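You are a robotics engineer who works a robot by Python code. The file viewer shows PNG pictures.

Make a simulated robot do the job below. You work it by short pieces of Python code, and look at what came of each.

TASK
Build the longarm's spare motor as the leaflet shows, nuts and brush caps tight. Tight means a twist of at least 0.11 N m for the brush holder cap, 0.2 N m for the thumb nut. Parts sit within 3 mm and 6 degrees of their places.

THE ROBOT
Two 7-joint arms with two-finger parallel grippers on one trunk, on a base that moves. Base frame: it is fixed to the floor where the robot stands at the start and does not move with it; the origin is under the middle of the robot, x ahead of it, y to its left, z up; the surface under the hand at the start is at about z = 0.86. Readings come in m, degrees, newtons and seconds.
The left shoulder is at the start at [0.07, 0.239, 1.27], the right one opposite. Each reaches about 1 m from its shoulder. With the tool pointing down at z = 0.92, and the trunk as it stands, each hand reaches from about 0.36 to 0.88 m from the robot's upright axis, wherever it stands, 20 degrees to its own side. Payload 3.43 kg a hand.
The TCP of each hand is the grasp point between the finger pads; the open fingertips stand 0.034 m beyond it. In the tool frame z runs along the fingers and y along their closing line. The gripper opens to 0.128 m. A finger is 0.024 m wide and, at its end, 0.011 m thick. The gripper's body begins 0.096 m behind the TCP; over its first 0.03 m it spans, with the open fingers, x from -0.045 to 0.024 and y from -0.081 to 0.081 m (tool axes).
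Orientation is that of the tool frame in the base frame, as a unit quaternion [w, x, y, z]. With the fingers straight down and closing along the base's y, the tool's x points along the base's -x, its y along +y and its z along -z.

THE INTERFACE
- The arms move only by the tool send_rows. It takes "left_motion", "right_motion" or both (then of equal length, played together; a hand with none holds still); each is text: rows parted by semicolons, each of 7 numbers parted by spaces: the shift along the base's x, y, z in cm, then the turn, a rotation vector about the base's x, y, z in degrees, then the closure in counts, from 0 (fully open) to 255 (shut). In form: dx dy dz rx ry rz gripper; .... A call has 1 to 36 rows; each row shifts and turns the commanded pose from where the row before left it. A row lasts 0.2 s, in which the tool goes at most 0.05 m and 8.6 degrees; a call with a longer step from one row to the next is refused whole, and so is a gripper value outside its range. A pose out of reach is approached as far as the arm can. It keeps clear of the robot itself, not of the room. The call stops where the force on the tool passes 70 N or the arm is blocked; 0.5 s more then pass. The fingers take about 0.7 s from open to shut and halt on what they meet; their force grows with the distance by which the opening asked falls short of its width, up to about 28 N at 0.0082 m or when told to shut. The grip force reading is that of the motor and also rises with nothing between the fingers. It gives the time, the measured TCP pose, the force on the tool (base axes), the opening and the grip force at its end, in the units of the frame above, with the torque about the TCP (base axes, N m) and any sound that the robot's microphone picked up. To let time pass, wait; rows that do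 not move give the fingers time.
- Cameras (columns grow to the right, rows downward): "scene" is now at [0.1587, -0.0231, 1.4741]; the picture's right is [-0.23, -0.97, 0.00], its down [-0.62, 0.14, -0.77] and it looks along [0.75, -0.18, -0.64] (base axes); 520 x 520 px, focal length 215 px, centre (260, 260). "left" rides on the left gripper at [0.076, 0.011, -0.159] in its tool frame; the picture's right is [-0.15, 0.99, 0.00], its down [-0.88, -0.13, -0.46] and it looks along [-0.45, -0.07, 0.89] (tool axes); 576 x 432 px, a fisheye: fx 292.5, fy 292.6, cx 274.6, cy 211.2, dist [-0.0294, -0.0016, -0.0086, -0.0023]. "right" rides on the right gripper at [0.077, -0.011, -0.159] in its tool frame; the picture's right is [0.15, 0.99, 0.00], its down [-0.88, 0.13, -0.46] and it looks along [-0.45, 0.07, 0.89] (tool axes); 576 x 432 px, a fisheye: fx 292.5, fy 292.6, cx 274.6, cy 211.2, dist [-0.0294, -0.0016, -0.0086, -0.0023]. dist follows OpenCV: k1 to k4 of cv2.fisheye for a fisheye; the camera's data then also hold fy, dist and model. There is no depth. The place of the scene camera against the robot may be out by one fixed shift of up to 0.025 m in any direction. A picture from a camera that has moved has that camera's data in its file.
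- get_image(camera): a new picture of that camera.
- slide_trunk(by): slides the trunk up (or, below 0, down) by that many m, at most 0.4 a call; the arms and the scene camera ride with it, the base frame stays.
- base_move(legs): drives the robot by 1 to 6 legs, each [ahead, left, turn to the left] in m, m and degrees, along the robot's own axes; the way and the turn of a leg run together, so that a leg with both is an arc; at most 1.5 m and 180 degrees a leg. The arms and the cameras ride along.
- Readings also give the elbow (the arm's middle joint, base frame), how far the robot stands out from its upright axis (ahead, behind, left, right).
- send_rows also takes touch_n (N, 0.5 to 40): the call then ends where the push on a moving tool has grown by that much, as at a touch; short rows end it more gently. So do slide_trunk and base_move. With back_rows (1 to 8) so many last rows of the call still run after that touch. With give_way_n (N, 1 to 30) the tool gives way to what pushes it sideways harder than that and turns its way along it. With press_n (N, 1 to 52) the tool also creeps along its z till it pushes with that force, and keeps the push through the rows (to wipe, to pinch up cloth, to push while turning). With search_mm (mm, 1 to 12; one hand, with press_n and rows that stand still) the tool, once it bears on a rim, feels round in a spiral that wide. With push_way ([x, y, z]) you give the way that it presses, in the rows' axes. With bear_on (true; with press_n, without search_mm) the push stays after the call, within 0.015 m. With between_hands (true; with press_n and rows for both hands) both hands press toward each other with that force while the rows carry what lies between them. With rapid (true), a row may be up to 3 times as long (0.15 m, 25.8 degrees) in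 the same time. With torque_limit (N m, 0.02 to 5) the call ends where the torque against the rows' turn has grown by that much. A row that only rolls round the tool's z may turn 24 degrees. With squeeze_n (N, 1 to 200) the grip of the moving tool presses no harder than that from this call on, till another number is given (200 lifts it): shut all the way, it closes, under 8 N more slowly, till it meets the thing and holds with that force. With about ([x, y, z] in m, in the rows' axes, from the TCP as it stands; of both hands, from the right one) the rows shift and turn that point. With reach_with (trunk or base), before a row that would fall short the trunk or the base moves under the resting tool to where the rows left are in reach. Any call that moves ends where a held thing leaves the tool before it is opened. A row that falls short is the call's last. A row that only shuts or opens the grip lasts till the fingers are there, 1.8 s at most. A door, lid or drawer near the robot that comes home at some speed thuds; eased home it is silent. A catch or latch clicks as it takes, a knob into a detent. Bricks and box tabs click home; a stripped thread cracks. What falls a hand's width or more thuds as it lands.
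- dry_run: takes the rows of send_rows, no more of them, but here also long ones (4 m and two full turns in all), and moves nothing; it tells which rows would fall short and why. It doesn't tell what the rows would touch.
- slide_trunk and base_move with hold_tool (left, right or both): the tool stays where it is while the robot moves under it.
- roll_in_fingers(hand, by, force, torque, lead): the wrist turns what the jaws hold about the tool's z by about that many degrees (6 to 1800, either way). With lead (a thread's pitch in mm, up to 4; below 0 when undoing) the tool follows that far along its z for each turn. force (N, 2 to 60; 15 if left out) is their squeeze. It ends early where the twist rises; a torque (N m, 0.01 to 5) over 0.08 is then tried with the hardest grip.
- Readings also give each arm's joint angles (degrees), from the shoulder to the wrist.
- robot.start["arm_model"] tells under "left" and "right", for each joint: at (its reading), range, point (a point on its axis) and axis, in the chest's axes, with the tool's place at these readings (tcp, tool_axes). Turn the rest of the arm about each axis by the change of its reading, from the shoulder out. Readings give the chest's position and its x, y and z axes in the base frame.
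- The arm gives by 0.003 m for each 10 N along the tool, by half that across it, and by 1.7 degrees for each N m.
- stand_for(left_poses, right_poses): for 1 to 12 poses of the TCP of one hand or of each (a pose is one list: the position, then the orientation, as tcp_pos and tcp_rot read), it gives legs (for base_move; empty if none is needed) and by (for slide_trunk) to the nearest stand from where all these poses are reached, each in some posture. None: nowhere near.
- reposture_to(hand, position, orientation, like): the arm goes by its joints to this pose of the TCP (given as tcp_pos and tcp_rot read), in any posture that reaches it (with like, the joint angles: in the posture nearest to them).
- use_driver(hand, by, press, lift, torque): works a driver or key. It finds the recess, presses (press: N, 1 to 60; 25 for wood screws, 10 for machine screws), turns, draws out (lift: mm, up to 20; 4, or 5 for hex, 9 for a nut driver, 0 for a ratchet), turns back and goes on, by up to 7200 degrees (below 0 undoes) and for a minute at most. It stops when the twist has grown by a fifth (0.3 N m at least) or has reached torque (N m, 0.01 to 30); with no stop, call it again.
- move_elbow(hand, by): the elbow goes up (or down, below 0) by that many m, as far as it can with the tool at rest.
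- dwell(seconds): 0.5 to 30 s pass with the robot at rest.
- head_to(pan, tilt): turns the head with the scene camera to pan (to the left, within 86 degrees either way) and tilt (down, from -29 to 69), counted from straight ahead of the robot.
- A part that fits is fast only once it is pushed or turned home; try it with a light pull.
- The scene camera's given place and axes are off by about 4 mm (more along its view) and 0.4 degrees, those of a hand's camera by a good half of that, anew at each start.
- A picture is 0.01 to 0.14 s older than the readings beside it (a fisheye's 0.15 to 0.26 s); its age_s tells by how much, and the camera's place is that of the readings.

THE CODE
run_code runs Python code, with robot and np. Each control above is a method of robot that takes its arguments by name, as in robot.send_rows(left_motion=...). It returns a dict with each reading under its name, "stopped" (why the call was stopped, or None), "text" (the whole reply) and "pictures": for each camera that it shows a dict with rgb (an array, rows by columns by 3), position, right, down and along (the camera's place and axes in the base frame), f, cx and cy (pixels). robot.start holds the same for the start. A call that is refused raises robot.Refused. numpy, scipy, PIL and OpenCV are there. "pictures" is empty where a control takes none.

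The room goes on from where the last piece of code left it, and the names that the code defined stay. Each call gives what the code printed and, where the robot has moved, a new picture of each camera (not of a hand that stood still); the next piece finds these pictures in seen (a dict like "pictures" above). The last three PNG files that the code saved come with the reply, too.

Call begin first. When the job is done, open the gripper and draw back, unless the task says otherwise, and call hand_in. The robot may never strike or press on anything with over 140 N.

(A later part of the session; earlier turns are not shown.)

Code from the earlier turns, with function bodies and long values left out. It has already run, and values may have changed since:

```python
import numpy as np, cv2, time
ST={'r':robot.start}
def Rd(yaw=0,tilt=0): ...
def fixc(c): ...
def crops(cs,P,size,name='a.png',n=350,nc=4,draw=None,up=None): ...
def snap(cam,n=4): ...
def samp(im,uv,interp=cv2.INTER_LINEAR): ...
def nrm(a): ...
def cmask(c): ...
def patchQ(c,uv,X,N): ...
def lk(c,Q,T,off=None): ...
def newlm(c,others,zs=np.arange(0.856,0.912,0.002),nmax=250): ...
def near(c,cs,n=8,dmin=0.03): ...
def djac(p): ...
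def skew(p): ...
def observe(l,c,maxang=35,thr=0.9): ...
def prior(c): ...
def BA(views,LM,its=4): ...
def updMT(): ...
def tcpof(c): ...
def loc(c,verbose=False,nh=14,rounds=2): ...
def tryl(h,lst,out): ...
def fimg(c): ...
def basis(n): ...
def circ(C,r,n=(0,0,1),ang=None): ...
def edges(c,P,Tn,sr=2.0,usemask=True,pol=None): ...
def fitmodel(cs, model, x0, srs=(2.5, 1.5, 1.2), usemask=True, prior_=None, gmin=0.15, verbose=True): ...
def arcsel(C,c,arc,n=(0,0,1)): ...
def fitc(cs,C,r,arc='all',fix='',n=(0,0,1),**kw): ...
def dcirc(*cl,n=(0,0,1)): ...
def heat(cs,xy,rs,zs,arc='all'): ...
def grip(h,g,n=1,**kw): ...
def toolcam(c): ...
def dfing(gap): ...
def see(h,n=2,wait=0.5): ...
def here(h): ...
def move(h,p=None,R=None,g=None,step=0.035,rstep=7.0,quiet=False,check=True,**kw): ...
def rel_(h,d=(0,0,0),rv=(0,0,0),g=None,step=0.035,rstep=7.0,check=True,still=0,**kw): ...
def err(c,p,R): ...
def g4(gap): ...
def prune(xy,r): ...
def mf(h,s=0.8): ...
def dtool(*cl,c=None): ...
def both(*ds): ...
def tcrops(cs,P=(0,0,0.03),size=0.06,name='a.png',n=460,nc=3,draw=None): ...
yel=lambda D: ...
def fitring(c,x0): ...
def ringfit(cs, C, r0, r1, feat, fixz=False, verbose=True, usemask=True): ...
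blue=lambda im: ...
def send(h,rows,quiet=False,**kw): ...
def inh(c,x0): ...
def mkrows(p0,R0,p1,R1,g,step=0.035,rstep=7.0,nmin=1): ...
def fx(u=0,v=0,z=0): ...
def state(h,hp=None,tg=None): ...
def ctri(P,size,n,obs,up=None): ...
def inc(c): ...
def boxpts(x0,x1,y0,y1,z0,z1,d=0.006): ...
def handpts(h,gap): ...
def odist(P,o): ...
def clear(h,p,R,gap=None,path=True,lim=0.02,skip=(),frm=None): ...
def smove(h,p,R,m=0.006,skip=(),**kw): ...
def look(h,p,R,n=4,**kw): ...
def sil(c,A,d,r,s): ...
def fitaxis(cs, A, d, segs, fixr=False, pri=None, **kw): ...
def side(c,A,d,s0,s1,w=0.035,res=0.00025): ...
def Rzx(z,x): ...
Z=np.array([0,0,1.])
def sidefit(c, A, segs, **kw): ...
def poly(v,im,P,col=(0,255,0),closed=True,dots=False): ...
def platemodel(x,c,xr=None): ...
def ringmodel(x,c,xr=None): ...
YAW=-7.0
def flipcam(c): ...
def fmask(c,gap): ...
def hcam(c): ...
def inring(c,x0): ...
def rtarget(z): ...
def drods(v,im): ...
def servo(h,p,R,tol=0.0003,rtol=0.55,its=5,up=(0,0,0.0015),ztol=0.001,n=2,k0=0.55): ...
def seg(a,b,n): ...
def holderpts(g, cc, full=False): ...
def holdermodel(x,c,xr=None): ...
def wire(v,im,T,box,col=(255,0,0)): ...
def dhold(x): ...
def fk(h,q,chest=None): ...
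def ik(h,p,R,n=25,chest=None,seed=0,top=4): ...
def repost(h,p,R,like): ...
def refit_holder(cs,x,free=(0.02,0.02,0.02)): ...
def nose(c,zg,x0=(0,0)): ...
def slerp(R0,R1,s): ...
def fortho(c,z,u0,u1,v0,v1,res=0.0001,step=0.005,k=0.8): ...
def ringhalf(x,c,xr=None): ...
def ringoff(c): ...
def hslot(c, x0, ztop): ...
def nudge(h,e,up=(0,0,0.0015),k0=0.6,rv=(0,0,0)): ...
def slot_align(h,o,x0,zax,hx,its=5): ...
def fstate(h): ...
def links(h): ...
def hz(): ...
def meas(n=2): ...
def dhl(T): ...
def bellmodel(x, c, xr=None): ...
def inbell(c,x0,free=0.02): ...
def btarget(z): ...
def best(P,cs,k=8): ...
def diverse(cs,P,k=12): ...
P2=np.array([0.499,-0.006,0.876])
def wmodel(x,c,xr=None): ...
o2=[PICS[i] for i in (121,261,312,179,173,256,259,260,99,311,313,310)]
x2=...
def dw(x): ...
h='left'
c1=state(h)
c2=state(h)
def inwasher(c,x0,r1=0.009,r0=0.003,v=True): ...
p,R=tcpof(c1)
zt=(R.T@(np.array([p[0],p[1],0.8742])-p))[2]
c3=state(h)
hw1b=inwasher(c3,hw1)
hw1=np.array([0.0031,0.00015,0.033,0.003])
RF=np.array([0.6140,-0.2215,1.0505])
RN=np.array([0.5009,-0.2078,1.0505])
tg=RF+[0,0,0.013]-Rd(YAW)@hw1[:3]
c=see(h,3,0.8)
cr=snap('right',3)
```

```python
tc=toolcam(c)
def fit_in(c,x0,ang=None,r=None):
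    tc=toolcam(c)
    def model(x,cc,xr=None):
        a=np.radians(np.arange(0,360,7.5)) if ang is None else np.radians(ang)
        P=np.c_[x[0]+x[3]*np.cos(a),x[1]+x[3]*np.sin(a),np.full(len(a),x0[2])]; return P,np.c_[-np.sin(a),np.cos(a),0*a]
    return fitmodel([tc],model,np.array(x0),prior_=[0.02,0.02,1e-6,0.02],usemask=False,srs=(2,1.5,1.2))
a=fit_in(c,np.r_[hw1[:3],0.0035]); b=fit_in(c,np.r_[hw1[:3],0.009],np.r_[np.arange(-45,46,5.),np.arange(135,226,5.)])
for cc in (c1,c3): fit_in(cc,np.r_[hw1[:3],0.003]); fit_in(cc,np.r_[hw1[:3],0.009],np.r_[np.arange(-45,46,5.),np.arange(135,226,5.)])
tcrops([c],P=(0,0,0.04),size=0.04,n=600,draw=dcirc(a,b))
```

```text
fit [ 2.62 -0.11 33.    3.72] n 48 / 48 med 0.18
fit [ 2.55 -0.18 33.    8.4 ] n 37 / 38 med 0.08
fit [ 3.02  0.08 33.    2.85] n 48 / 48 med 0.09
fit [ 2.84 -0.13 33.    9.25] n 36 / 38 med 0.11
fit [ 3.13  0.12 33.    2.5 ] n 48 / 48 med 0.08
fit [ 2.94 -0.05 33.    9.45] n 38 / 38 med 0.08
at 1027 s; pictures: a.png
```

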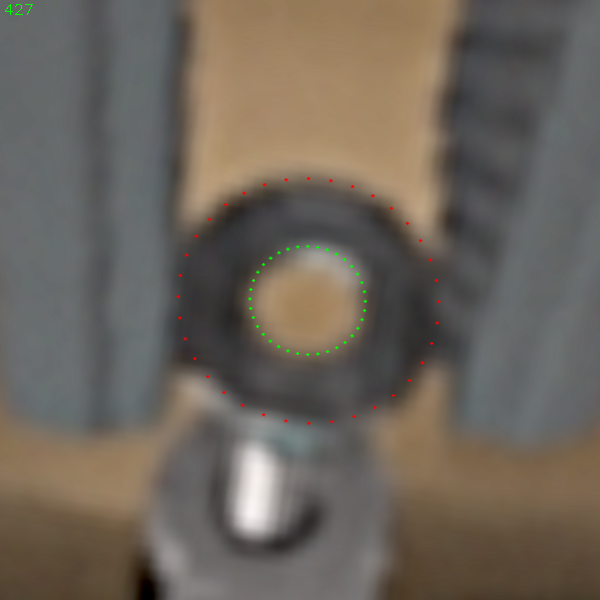

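```python
hw1=np.array([0.00285,-0.00005,0.033,0.0032])
RF=np.array([0.6139,-0.2215,1.0505])
tg=RF+[0,0,0.0045]-Rd(YAW)@hw1[:3]
move(h,tg+[0,0,0.002],Rd(YAW),step=0.006)
c=servo(h,tg,Rd(YAW),tol=0.00025,rtol=0.45,its=6,n=3)
crops([c],RF,0.04,'a.png',n=600,draw=both(dcirc(np.r_[RF,0.003],np.r_[RF[:2],1.0325,0.003],np.r_[RF[:2],1.0325,0.009]),dtool(hw1,np.r_[hw1[:3],0.009],c=c)))
cr=snap('right',3)
crops([cr],RF+[0,0,0.0],0.06,'b.png',n=600,up=Z)
```

```text
left t=1028.2 p=[ 0.6165 -0.2204  1.0909] F=[-0.1  0.   0.1] T=[ 0.02 -0.01 -0.01] gap=0.0166 gf=5.8 stop=None
  servo 429 408 [-0.09 -0.73 -2.4 ] [-0.12  0.09 -0.25]
  servo 430 410 [ 0.43 -0.93  0.23] [-0.13  0.07 -0.23]
  servo 431 415 [0.14 0.35 0.14] [-0.17  0.1  -0.25]
  servo 432 425 [-0.35  0.63 -0.18] [-0.17  0.1  -0.25]
  servo 433 407 [ 0.05 -0.74 -0.03] [-0.13  0.2  -0.26]
  servo 434 404 [-0.11  0.41  0.21] [-0.16  0.03 -0.24]
  servo 435 401 [ 0.18 -0.5  -0.19] [-0.13  0.07 -0.25]
at 1036 s; pictures: scene, left, a.png, b.png
```

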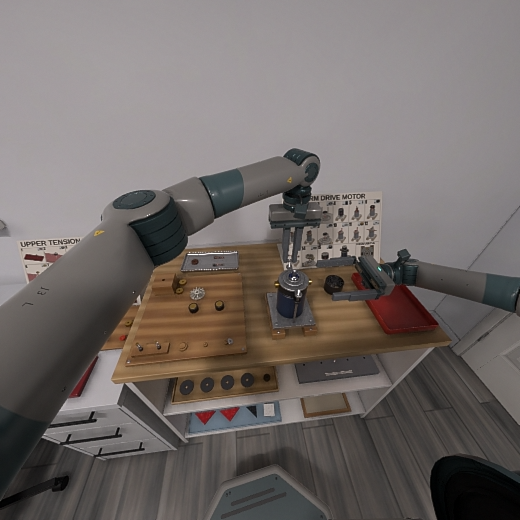

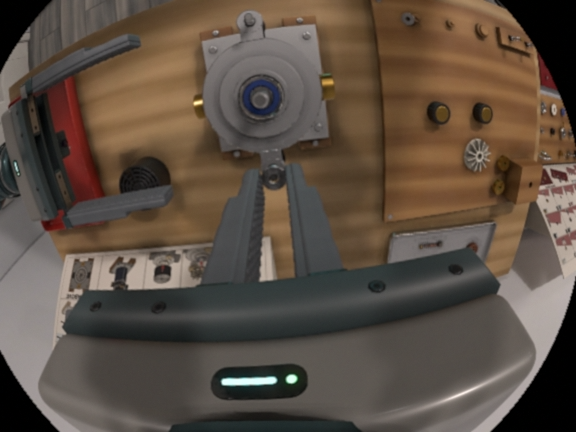

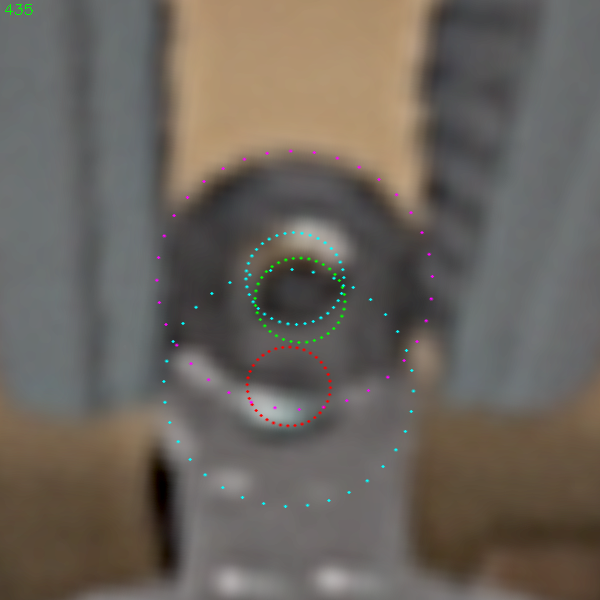

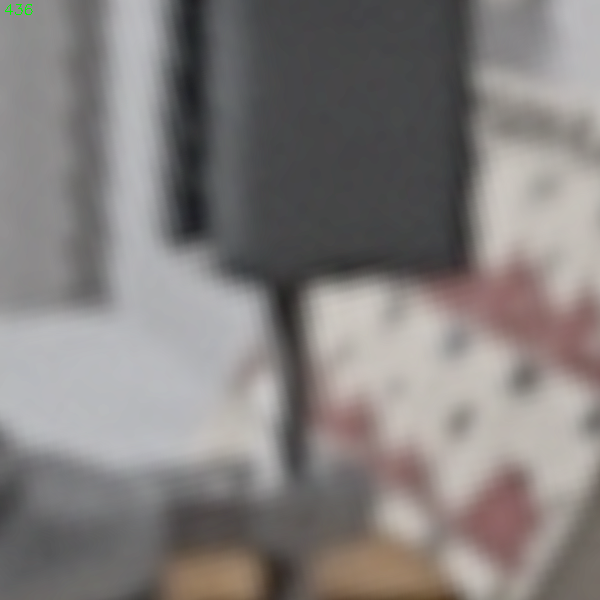

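```python
F0=mf(h)
r=rel_(h,(0,-0.0001,-0.002),step=0.001,touch_n=2)
c=state(h,hw1,RF)
```

```text
left t=1037.6 p=[ 0.6161 -0.2212  1.0857] F=[ 0.5  0.2 -0.4] T=[-0.01 -0.02  0.  ] gap=0.0166 gf=5.9 stop=None
state 437 p=[ 616.64 -221.35 1086.22] rd=[ 616.1 -221.1 1085.6] F=[ 0.  -0.3  0. ] T=[-0.02, 0.03, -0.01] gap=0.0166 part-tgt=[-0.04  0.52  2.72]
at 1038 s; pictures: scene
```

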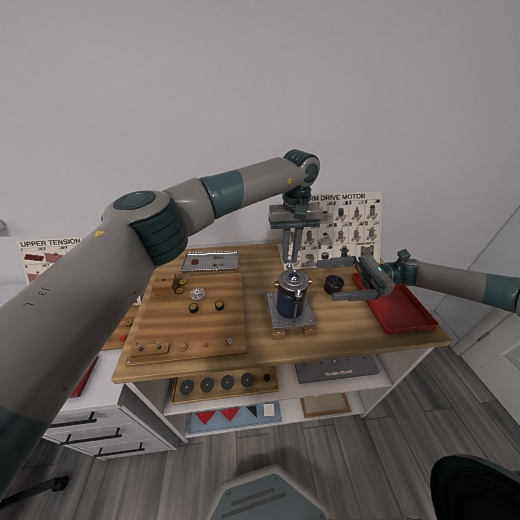

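```python
r=rel_(h,(0,-0.00025,-0.001),step=0.001,touch_n=2)
c=state(h,hw1,RF)
crops([c],RF,0.04,'a.png',n=600,draw=both(dcirc(np.r_[RF,0.003]),dtool(hw1,np.r_[hw1[:3],0.009],c=c)))
```

```text
left t=1039.1 p=[ 0.6169 -0.2221  1.0849] F=[0.4 0.2 0.1] T=[ 0.   -0.02  0.01] gap=0.0166 gf=6.1 stop=None
state 438 p=[ 616.62 -221.44 1084.99] rd=[ 616.9 -222.1 1084.7] F=[ 0.2 -0.3  0.3] T=[0.0, -0.02, 0.01] gap=0.0166 part-tgt=[-0.07  0.42  1.49]
at 1040 s; pictures: scene, right, a.png
```

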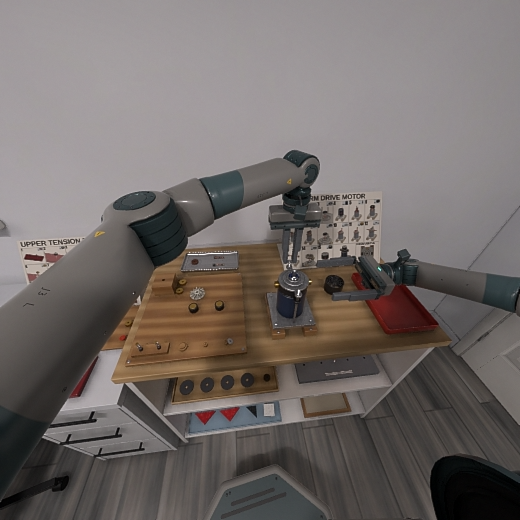

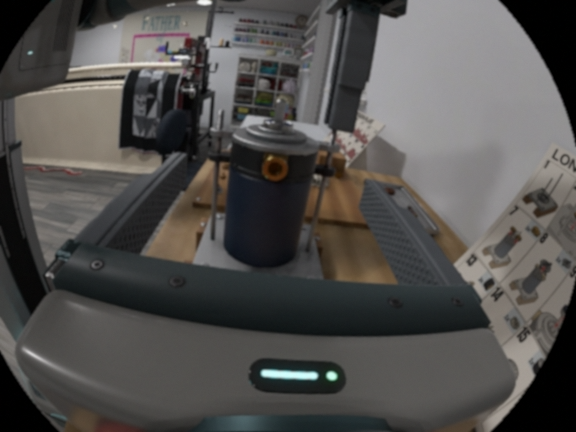

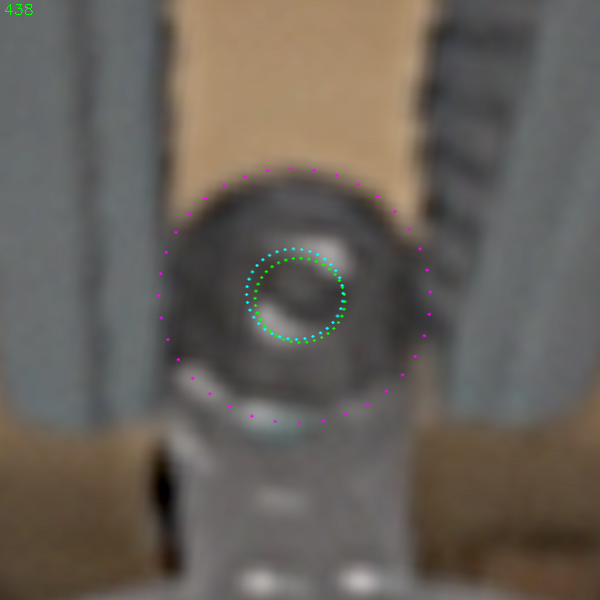

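```python
r=rel_(h,(0,-0.0002,-0.001),step=0.001,touch_n=2)
if not r['stopped']: r=rel_(h,(0,0,-0.004),step=0.001,touch_n=2)
c=state(h,hw1,RF)
crops([c],RF,0.04,'a.png',n=600,draw=both(dcirc(np.r_[RF,0.003]),dtool(hw1,np.r_[hw1[:3],0.009],c=c)))
```

```text
left t=1040.8 p=[ 0.6164 -0.2228  1.0838] F=[0.5 0.8 0.3] T=[-0.01 -0.02 -0.01] gap=0.0166 gf=6.4 stop=None
left t=1041.9 p=[ 0.6158 -0.2223  1.0807] F=[ 0.  -0.7 -0.4] T=[ 0.    0.04 -0.01] gap=0.0166 gf=5.9 stop=None
state 439 p=[ 616.68 -222.29 1080.14] rd=[ 615.6 -222.2 1080.4] F=[-0.   0.1 -0.1] T=[0.0, -0.02, -0.02] gap=0.0166 part-tgt=[ 0.   -0.42 -3.36]
at 1043 s; pictures: scene, right, left, a.png
```

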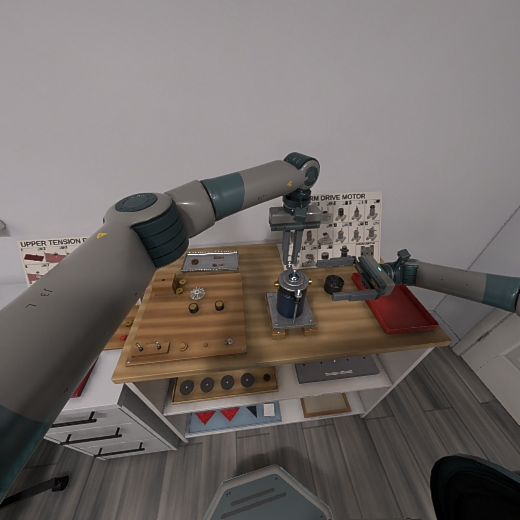

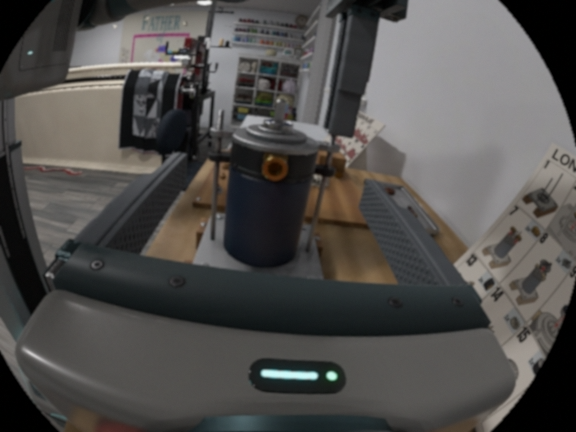

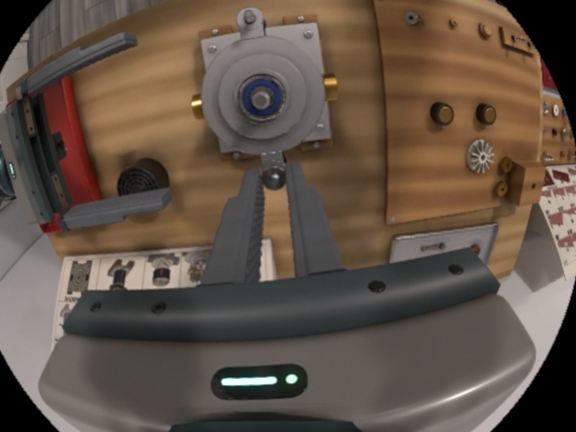

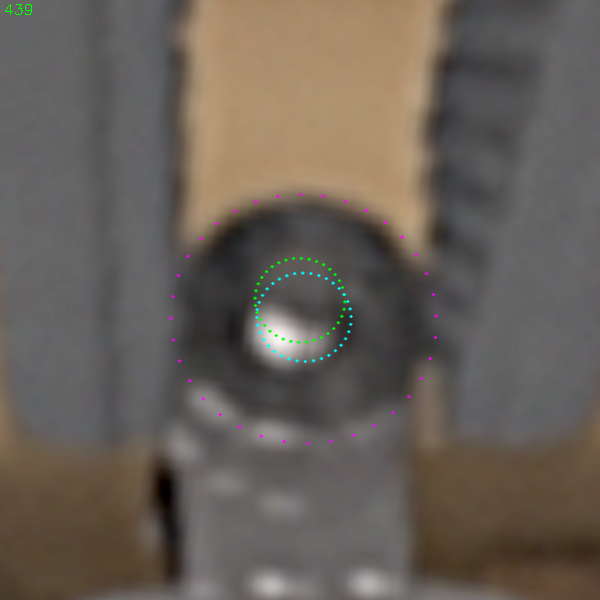

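```python
r=rel_(h,(0,0.0001,-0.016),step=0.0015,touch_n=2.5)
c=state(h,hw1,RF)
```

```text
left t=1045.3 p=[ 0.6158 -0.2219  1.0666] F=[1.1 0.5 0.6] T=[-0.02 -0.05 -0.02] gap=0.0166 gf=6.1 stop=stopped in row 11 (left hand): the force on the tool changed by as much as was asked; the commanded pose no
state 440 p=[ 616.1  -222.15 1067.53] rd=[ 615.8 -221.9 1066.6] F=[ 0.9 -0.3  0.7] T=[-0.03, -0.02, 0.01] gap=0.0166 part-tgt=[ -0.53  -0.3  -15.98]
at 1046 s; pictures: scene, right, left
```

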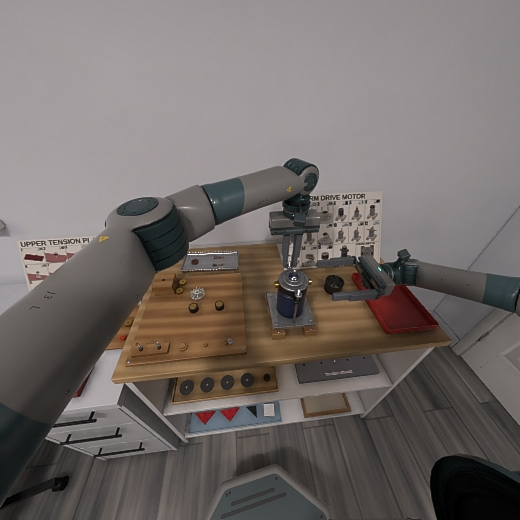

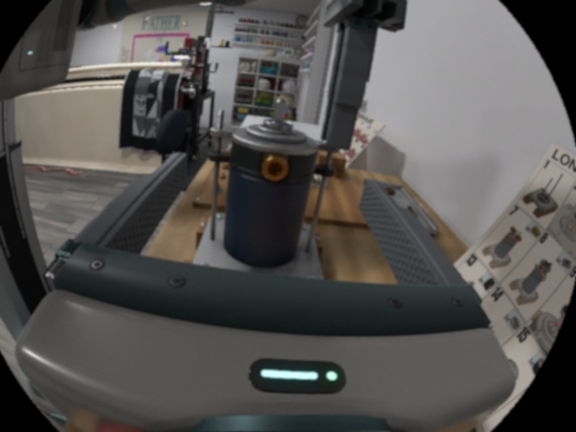

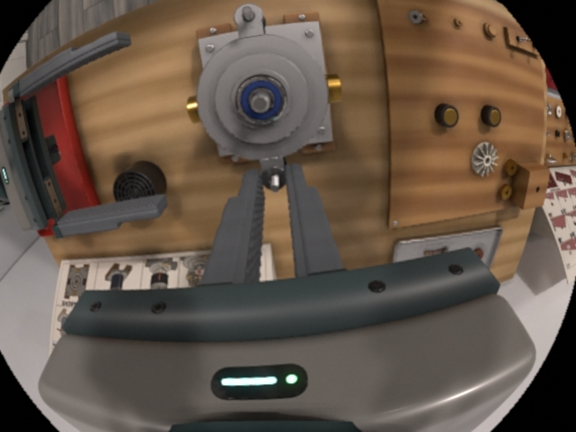

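```python
grip(h,g4(0.028),3)
rel_(h,(0,0,0.03),step=0.008)
c=see(h,3)
cr=snap('right',4)
crops([c],RF-[0,0,0.012],0.05,'a.png',n=600)
crops([cr],RF-[0,0,0.012],0.06,'b.png',n=600,up=Z)
for y in (-90,-80,90,80):
    print(y,[ (np.round(a[0],0) if isinstance(a,tuple) else a) for a in ik(h,np.array([0.499,-0.008,0.91]),Rd(y))][:3])
print(ST['r']['left_joint angles'])
```

```text
left t=1047.2 p=[ 0.6169 -0.2223  1.0661] F=[ 0.1  0.3 -0.7] T=[-0.01  0.04  0.02] gap=0.0284 gf=0.1 stop=None
left t=1048.5 p=[ 0.6164 -0.2224  1.0986] F=[0.2 0.6 0.2] T=[0.01 0.01 0.02] gap=0.0284 gf=0.0 stop=None
   margin 22 [ 72.  17. -87. 108.  73. -93.   0.] elbow [0.47 0.33 1.14]
   margin 0 [  55.   13.  -67.  108. -120.  111.  172.] elbow [0.43 0.3  1.04]
-90 [array([ 71.7159,  17.0713, -87.4069, 108.2436,  72.5004, -92.5029,   0.3554]), array([  55.1312,   13.3768,  -66.8305,  108.2349, -119.9684,  111.2152,  172.    ])]
   margin 27 [ 76.  17. -92. 108.  75. -88.  12.] elbow [0.48 0.33 1.17]
   margin 5 [  79.   17.  -97.  108. -103.   84. -167.] elbow [0.48 0.33 1.19]
-80 [array([ 75.6246,  17.0821, -92.2059, 108.2432,  74.914 , -88.0531,  11.6555]), array([  79.3962,   16.7915,  -96.8478,  108.2358, -102.8347,   83.6957, -167.2606])]
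   margin 36 [  84.   16. -103.  108. -100.   78.    4.] elbow [0.49 0.32 1.22]
   margin 15 [ 107.    4. -132.  108.  -84.   47.    5.] elbow [0.49 0.24 1.37]
   margin 0 [  55.   13.  -67.  108.   60. -111.  172.] elbow [0.43 0.3  1.04]
90 [array([  84.0079,   16.027 , -102.5352,  108.2141, -100.1125,   78.2381,    3.8454]), array([ 106.6708,    4.4252, -131.7498,  108.214 ,  -83.9808,   46.9825,    5.0826]), array([  55.1446,   13.377 ,  -66.8354,  108.2237,   60.0436, -111.2006,  172.    ])]
   margin 34 [  82.   16. -100.  108. -101.   81.   -7.] elbow [0.49 0.32 1.21]
   margin 9 [ 111.    0. -138.  108.  -79.   39.   -7.] elbow [0.48 0.21 1.4 ]
   margin 6 [  61.   15.  -75.  108.   65. -104.  166.] elbow [0.45 0.32 1.08]
   margin 0 [ 113.   -2. -141.  108.  104.  -36.  172.] elbow [0.47 0.2  1.41]
80 [array([  81.9313,   16.4227,  -99.9688,  108.2145, -101.336 ,   80.7162,   -6.6301]), array([ 111.0182,    0.1048, -137.9135,  108.2144,  -78.8146,   39.467 ,   -6.5748]), array([  61.3832,   15.4898,  -74.6541,  108.2234,   65.3389, -104.1409,  165.8226])]
[94.5, -16.5, -84.9, 54.2, -89.0, 95.5, -115.9]
at 1049 s; pictures: scene, left, a.png, b.png
```

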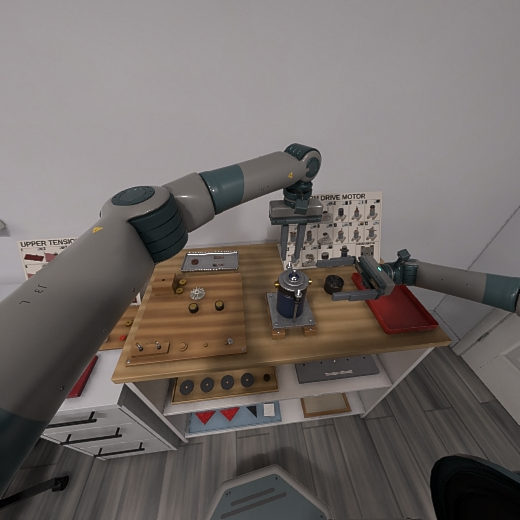

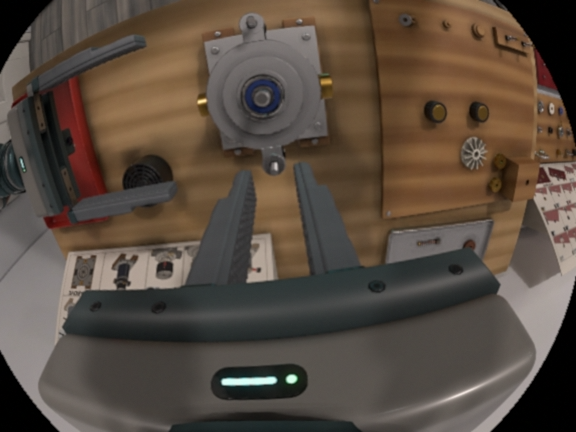

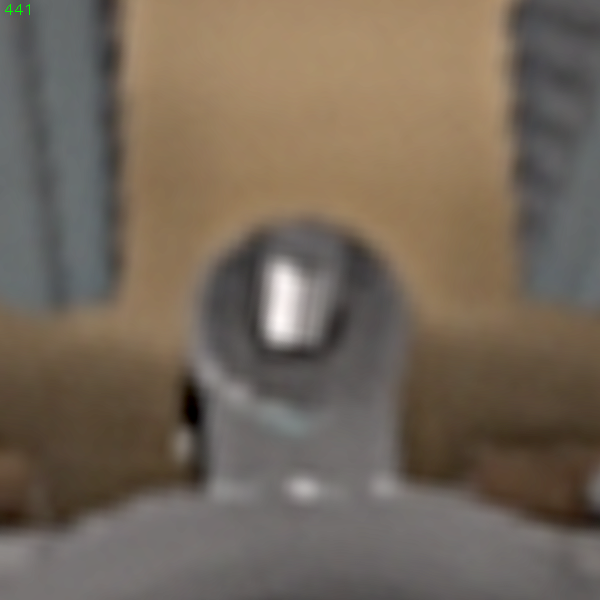

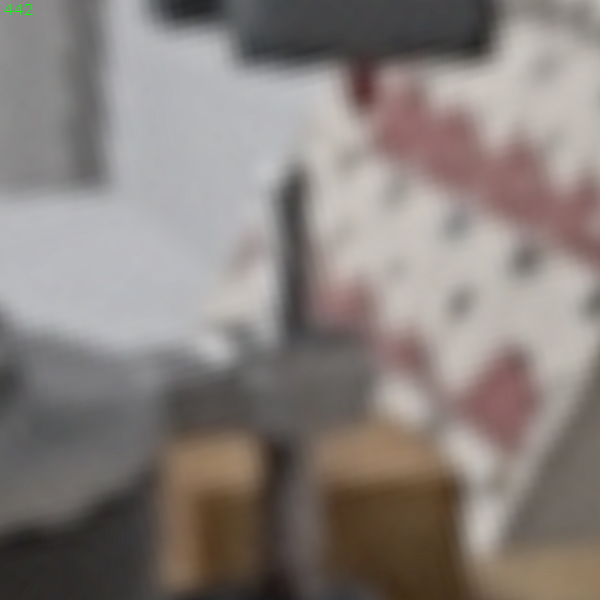

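```python
rel_(h,(0,0,0.03),step=0.015)
smove(h,np.array([0.56,-0.05,1.12]),Rd(40))
smove(h,np.array([0.4992,-0.0084,0.97]),Rd(99.8))
c0=see(h,3)
smove(h,np.array([0.4992,-0.0084,0.925]),Rd(99.8),step=0.015,skip=('peg',))
c=servo(h,np.array([0.4992,-0.0084,0.923]),Rd(99.8),tol=0.0006,rtol=0.6,its=3)
x2b=fitmodel([c0,c]+o2,wmodel,x2,srs=(2,1.5,1.2),prior_=[0.02,0.02,0.02,0.002,0.05,0.05])
crops([c0,c],P2,0.06,'a.png',n=500,draw=dw(x2b))
```

```text
left t=1049.9 p=[ 0.6177 -0.2223  1.1282] F=[-0.7 -0.4 -0.2] T=[-0.02 -0.01 -0.02] gap=0.0284 gf=0.0 stop=None
left t=1052.1 p=[ 0.5579 -0.0497  1.1181] F=[ 0.2 -1.1  0.3] T=[-0.03 -0.01  0.01] gap=0.0284 gf=0.1 stop=None
left t=1054.9 p=[ 0.5001 -0.0089  0.9715] F=[-0.5  0.7  0.7] T=[ 0.01 -0.02  0.  ] gap=0.0284 gf=0.1 stop=None
left t=1057.0 p=[ 0.4998 -0.0095  0.9249] F=[-0.2  0.1 -0.1] T=[0.01 0.03 0.  ] gap=0.0284 gf=0.1 stop=None
  servo 444 78 [-0.04  0.48 -2.25] [ 0.19  0.07 -0.12]
  servo 445 71 [ 0.42 -0.2   0.48] [ 0.19  0.13 -0.12]
fit [499.16  -8.45 877.87   8.99  27.55   4.58] n 466 / 504 med 0.21
at 1059 s; pictures: scene, right, left, a.png
```

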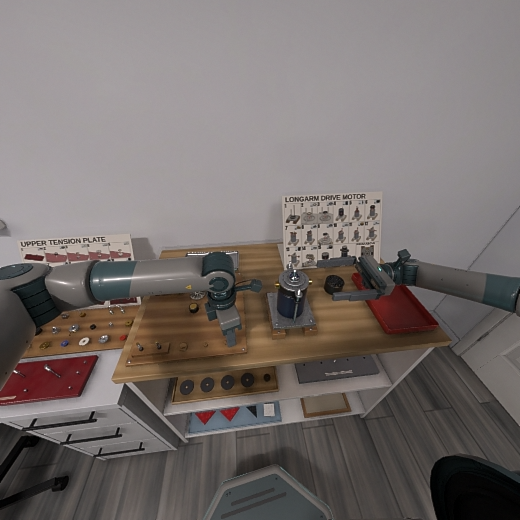

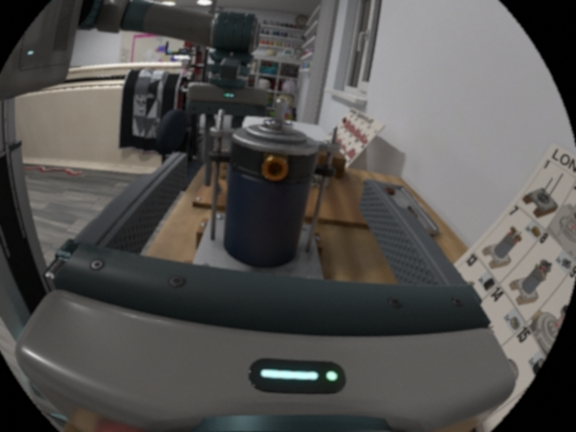

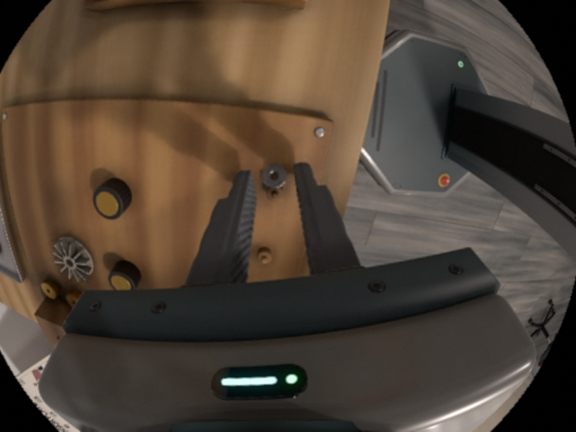

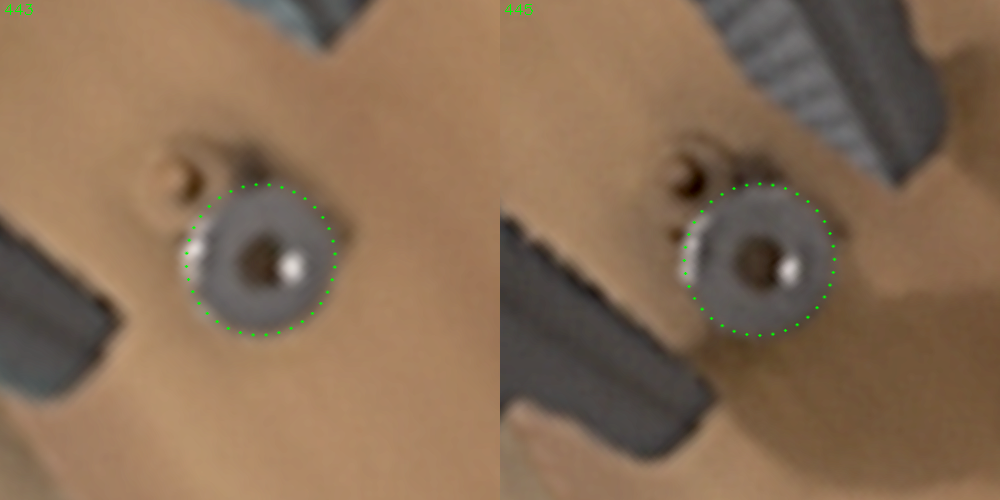

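```python
r=move(h,np.array([0.4997,-0.0114,0.908]),Rd(99.8),step=0.002,touch_n=3)
c1=state(h)
r=grip(h,255,2,squeeze_n=8)
c2=state(h)
r=rel_(h,(0.0005,-0.003,0.003),step=0.0015,touch_n=3)
c3=state(h)
tcrops([c1,c2,c3],size=0.05)
```

```text
left t=1061.1 p=[ 0.5002 -0.0112  0.9084] F=[-0.1  0.2  0.5] T=[ 0.   -0.03  0.03] gap=0.0284 gf=0.0 stop=None
state 446 p=[499.91 -11.21 908.66] rd=[500.1 -11.3 908.2] F=[-0.2 -0.1  0.1] T=[0.01, 0.0, 0.02] gap=0.0284
left t=1063.2 p=[ 0.5004 -0.0113  0.9077] F=[-0.3  0.8  0.6] T=[-0.02  0.02  0.01] gap=0.0164 gf=7.6 stop=None
state 447 p=[499.98 -11.35 908.35] rd=[500.4 -11.3 907.8] F=[-0.2  0.2 -0. ] T=[0.02, 0.0, -0.01] gap=0.0164
left t=1065.0 p=[ 0.5003 -0.0134  0.9125] F=[-0.1 -0.8  1.1] T=[ 0.01 -0.03  0.  ] gap=0.0164 gf=7.4 stop=None
state 448 p=[500.46 -14.23 911.96] rd=[500.6 -13.5 912.7] F=[ 0.2 -0.2  0.2] T=[0.01, -0.02, 0.0] gap=0.0164
at 1066 s; pictures: scene, right, left, a.png
```

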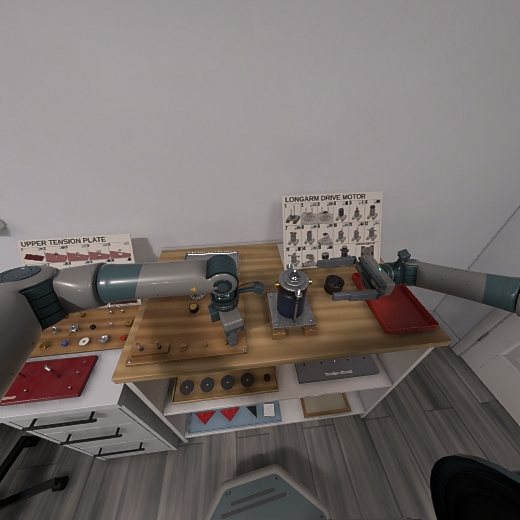

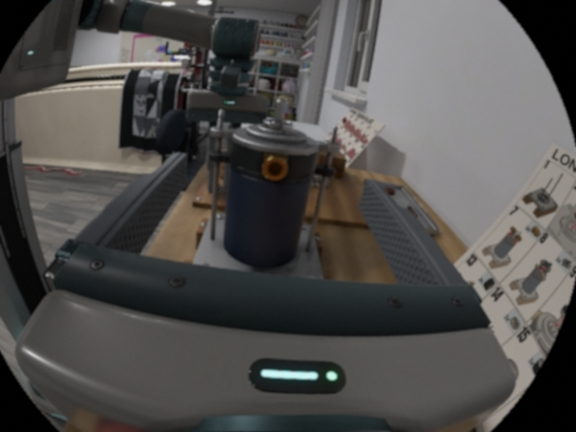

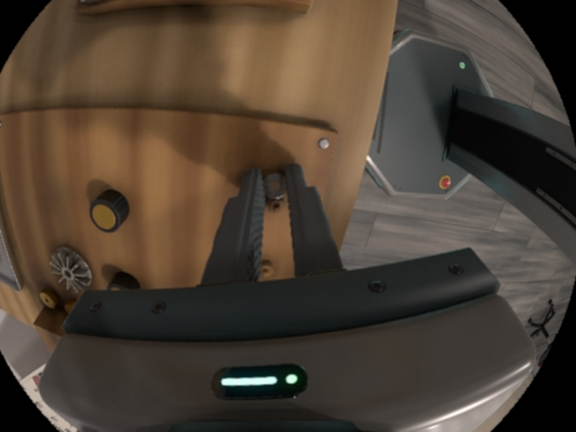

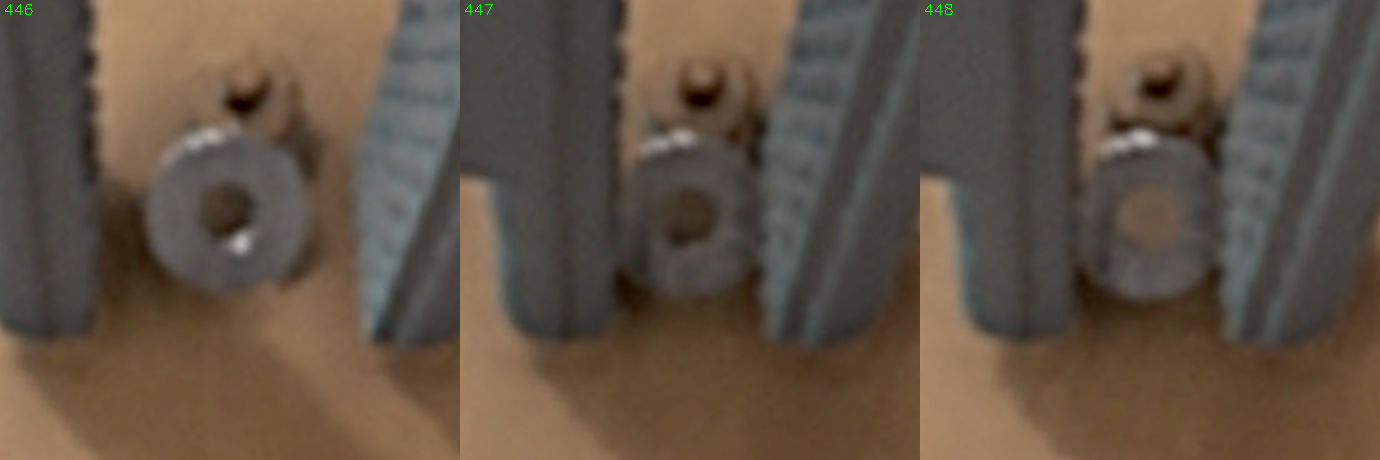

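```python
move(h,np.array([0.503,-0.022,0.9125]),Rd(99.8),step=0.004,touch_n=3)
move(h,np.array([0.540,-0.020,0.9125]),Rd(99.8),step=0.008)
r=rel_(h,(0,0,-0.0055),step=0.001,touch_n=1.5)
c1=state(h)
grip(h,g4(0.026),3)
c2=state(h)
tcrops([c1,c2],size=0.05)
```

```text
left t=1066.8 p=[ 0.5023 -0.0218  0.9118] F=[-0.4  0.5  0.2] T=[ 0.01 -0.01 -0.01] gap=0.0164 gf=7.5 stop=None
left t=1068.7 p=[ 0.5395 -0.018   0.9116] F=[-0.4 -0.5 -0.1] T=[ 0.03  0.01 -0.01] gap=0.0164 gf=7.3 stop=None
left t=1070.6 p=[ 0.5401 -0.0192  0.9081] F=[-0.4  1.   0.8] T=[ 0.01 -0.03  0.01] gap=0.0164 gf=8.0 stop=stopped in row 6 (left hand): the force on the tool changed by as much as was asked; the commanded pose 
state 449 p=[540.13 -20.11 908.2 ] rd=[540.3 -20.1 908.2] F=[-0.1  0.3  0.9] T=[0.01, 0.01, 0.02] gap=0.0164
left t=1072.3 p=[ 0.5406 -0.0199  0.9082] F=[-0.3 -0.6  0.2] T=[ 0.01  0.01 -0.01] gap=0.0263 gf=0.0 stop=None
state 450 p=[540.43 -19.88 908.26] rd=[540.6 -19.9 908.2] F=[-0.2 -0.   0.3] T=[0.01, -0.02, -0.02] gap=0.0263
at 1073 s; pictures: scene, left, a.png
```

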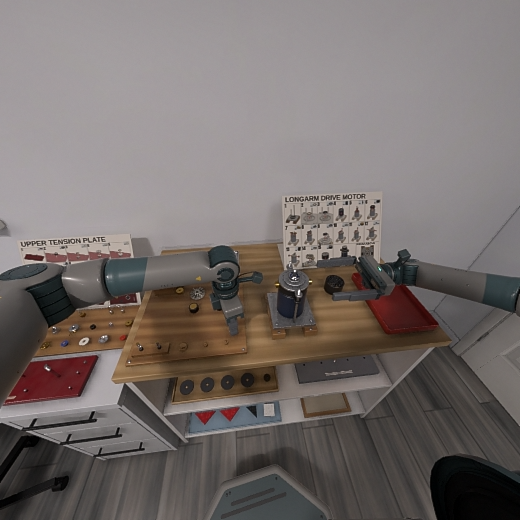

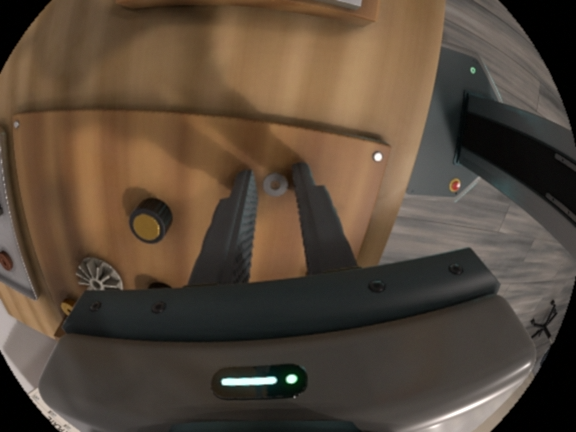

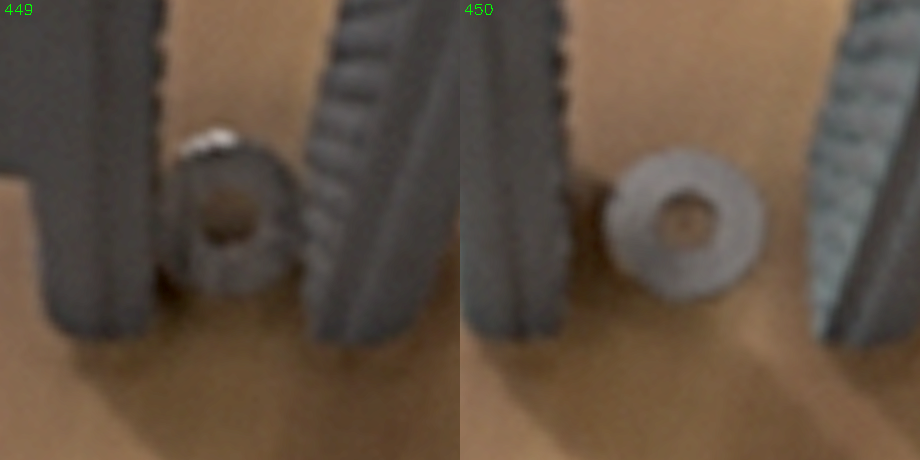

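```python
p,R=tcpof(c2)
w2=fitc([c2],np.array([*(p+R@[-0.003,0,0])[:2],0.8735]),0.009,fix='z',usemask=False)
c=servo(h,np.array([w2[0],w2[1],0.910]),Rd(99.8),tol=0.0007,rtol=0.4,its=3)
grip(h,g4(0.023),2)
r=rel_(h,(0,0,-0.006),step=0.001,touch_n=2.5)
c0=state(h)
r=grip(h,255,2,squeeze_n=8)
c1=state(h)
r=rel_(h,(0,0,0.006),step=0.002)
send(h,[[0.4,0,0,0,0,0,255],[-0.8,0,0,0,0,0,255],[0.4,0.4,0,0,0,0,255],[0,-0.8,0,0,0,0,255],[0,0.4,0.5,0,0,0,255],[0,0,-0.5,0,0,0,255]])
c2=state(h)
tcrops([c0,c1,c2],size=0.05,draw=dfing(ST['r']['left_finger_gap']))
```

```text
fit [539.68 -17.13 873.5    8.77] n 72 / 72 med 0.15
  servo 451 30 [-0.75  2.74  1.74] [-0.03  0.14  0.01]
  servo 452 34 [0.06 0.16 0.21] [-0.05  0.14 -0.05]
left t=1075.3 p=[ 0.5388 -0.0177  0.9099] F=[1.  0.3 0.2] T=[ 0.01 -0.01  0.01] gap=0.0234 gf=0.0 stop=None
left t=1077.1 p=[ 0.5392 -0.0151  0.907 ] F=[-0.6  0.1 -0.8] T=[ 0.04 -0.02  0.  ] gap=0.0234 gf=0.0 stop=stopped in row 6 (left hand): the force on the tool changed by as much as was asked; the commanded pose 
state 453 p=[540.31 -17.32 906.37] rd=[539.4 -17.7 906.9] F=[-0.4 -0.1 -0.2] T=[-0.03, 0.0, -0.01] gap=0.0234
left t=1079.0 p=[ 0.5392 -0.0179  0.9071] F=[-0.5  0.2  0. ] T=[-0.03  0.   -0.02] gap=0.0161 gf=6.3 stop=None
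state 454 p=[539.77 -17.17 906.5 ] rd=[539.  -17.6 907. ] F=[-0.2  0.   0.1] T=[0.01, -0.01, -0.03] gap=0.0161
left t=1081.1 p=[ 0.5411 -0.0173  0.9117] F=[-0.3 -0.9  0. ] T=[ 0.   -0.01  0.03] gap=0.0161 gf=5.9 stop=None
left t=1082.7 p=[ 0.5405 -0.0178  0.9122] F=[-0.7  0.  -0.3] T=[ 0.03 -0.01 -0.02] gap=0.0161 gf=5.8 stop=None
state 455 p=[540.42 -17.76 912.48] rd=[540.3 -17.9 912. ] F=[-0.1  0.3  0. ] T=[-0.01, 0.02, -0.03] gap=0.0161
at 1084 s; pictures: scene, left, a.png
```

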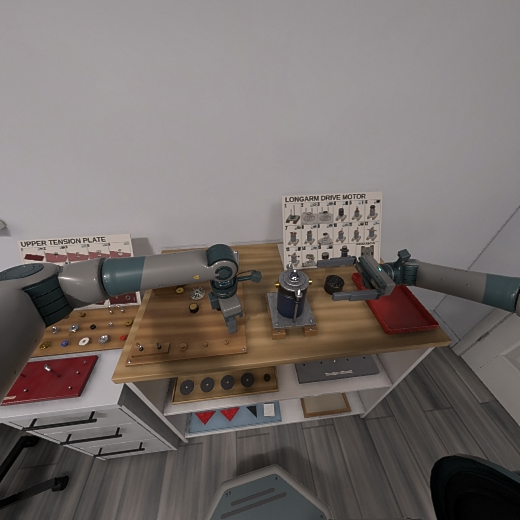

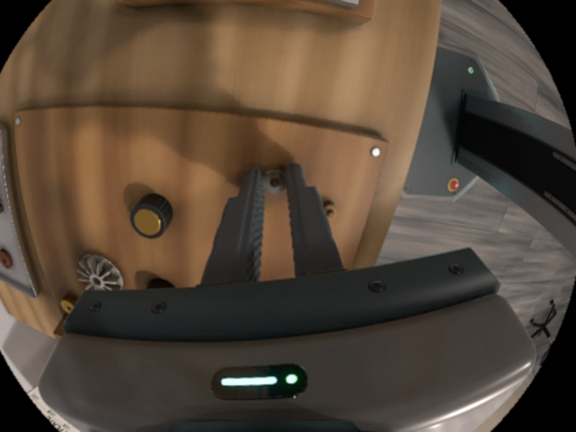

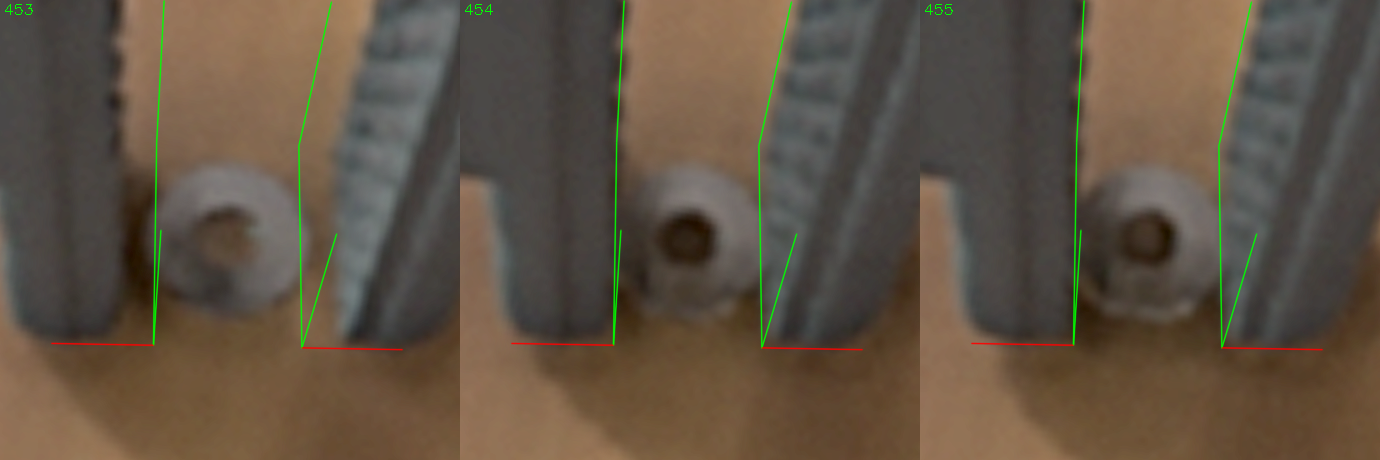

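```python
hw2=np.array([0.,0,0.0332,0.0032])
for cc in (c0,c1,c2): a=fit_in(cc,hw2); b=fit_in(cc,np.r_[hw2[:3],0.009],np.r_[np.arange(-45,46,5.),np.arange(135,226,5.)])
smove(h,np.array([0.545,-0.018,0.93]),Rd(99.8),step=0.006,skip=('board',))
smove(h,np.array([0.545,-0.02,0.94]),Rd(YAW),step=0.012,rstep=5)
c=see(h,2); a=fit_in(c,hw2); print(ST['r']['left_finger_gap'])
assert ST['r']['left_finger_gap']>0.015
smove(h,np.array([0.53,-0.06,1.11]),Rd(YAW),step=0.012)
tg=RN+[0,0,0.0045]-Rd(YAW)@hw2[:3]
smove(h,tg+[0,0,0.022],Rd(YAW),step=0.012)
c=see(h,3,0.8); print(c['nloc'],err(c,tg,Rd(YAW)))
a=fit_in(c,np.r_[hw2[:3],0.0035]); b=fit_in(c,np.r_[hw2[:3],0.009],np.r_[np.arange(-45,46,5.),np.arange(135,226,5.)])
tcrops([c],P=(0,0,0.04),size=0.05,n=600,draw=dcirc(a,b))
```

```text
fit [-0.41 -0.14 33.2   3.63] n 37 / 48 med 0.11
fit [-0.41  0.07 33.2   8.61] n 35 / 38 med 0.18
fit [-0.16  0.   33.2   3.03] n 48 / 48 med 0.12
fit [ 0.45  0.25 33.2   9.25] n 36 / 38 med 0.23
fit [-0.21  0.05 33.2   3.13] n 48 / 48 med 0.15
fit [ 0.34  0.09 33.2   9.2 ] n 38 / 38 med 0.14
left t=1085.1 p=[ 0.5451 -0.017   0.9287] F=[ 0.  -0.3 -0.9] T=[ 0.02  0.   -0.01] gap=0.0161 gf=6.0 stop=None
left t=1090.4 p=[ 0.5457 -0.0211  0.9407] F=[ 0.7  0.2 -0.8] T=[-0.03  0.06  0.01] gap=0.0161 gf=6.7 stop=None
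fit [ 0.15  0.07 33.2   3.32] n 47 / 48 med 0.21
0.0161
left t=1094.7 p=[ 0.5294 -0.0609  1.1096] F=[ 0.5  0.5 -0.3] T=[0.   0.   0.01] gap=0.0161 gf=6.5 stop=None
left t=1098.1 p=[ 0.5022 -0.2066  1.11  ] F=[-0.1  0.1 -0.7] T=[-0.03  0.   -0.01] gap=0.0161 gf=6.1 stop=None
176 (array([-0.0013, -0.0007, -0.0214]), array([0.2723, 0.2145, 0.073 ]))
fit [ 0.04  0.34 33.2   3.29] n 47 / 48 med 0.18
fit [-0.35 -0.07 33.2   8.2 ] n 35 / 38 med 0.12
at 1099 s; pictures: scene, left, a.png
```

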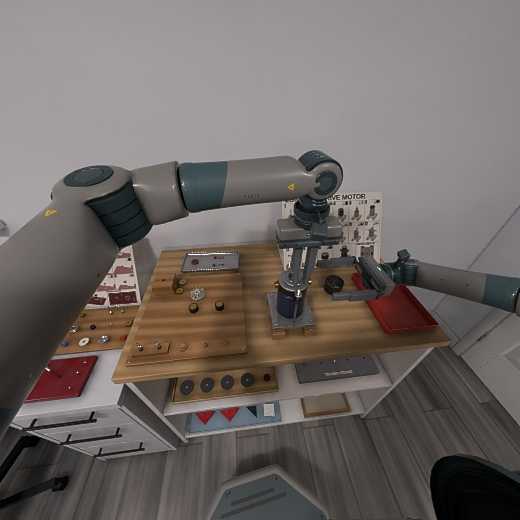

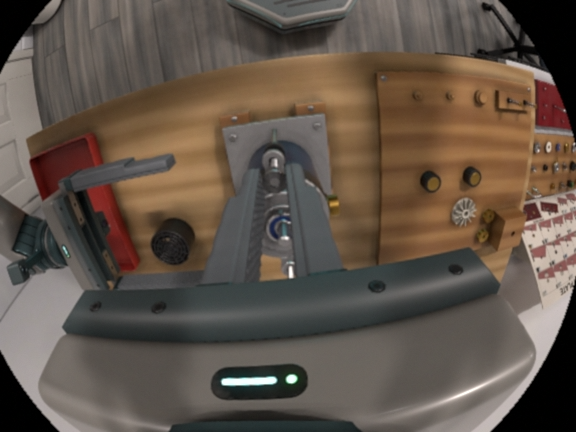

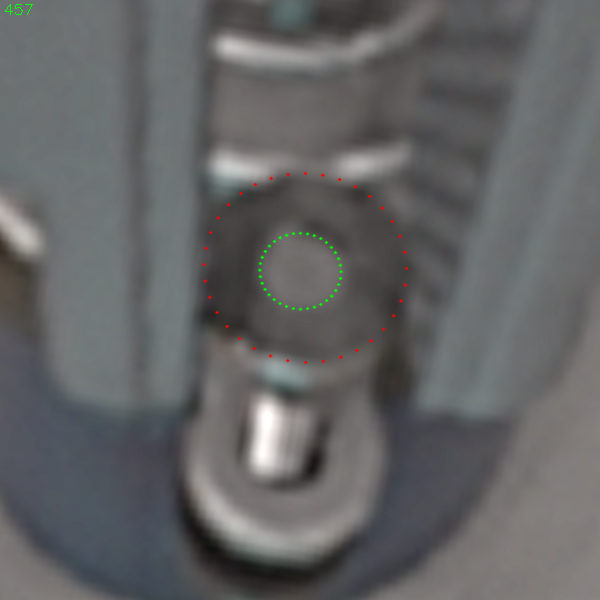

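```python
hw2=np.array([-0.0001,0.00005,0.0332,0.0032]); RN=np.array([0.5008,-0.2077,1.0505])
tg=RN+[0,0,0.0045]-Rd(YAW)@hw2[:3]
move(h,tg+[0,0,0.001],Rd(YAW),step=0.005)
c=servo(h,tg,Rd(YAW),tol=0.00035,rtol=0.45,its=5,n=3,k0=0.45)
crops([c],RN,0.04,'a.png',n=600,draw=both(dcirc(np.r_[RN,0.003],np.r_[RN[:2],1.033,0.003],np.r_[RN[:2],1.033,0.009]),dtool(hw2,np.r_[hw2[:3],0.009],c=c)))
```

```text
left t=1100.6 p=[ 0.4994 -0.2083  1.09  ] F=[ 0.1  0.  -0.2] T=[ 0.02 -0.04  0.02] gap=0.0161 gf=6.3 stop=None
  servo 458 182 [ 0.65  0.44 -1.25] [0.21 0.19 0.07]
  servo 459 187 [ 0.09  0.36 -1.22] [0.2  0.2  0.07]
  servo 460 192 [ 0.82 -0.16 -0.22] [0.26 0.2  0.09]
  servo 461 174 [-0.11 -0.01 -0.18] [0.25 0.21 0.1 ]
at 1104 s; pictures: scene, left, a.png
```

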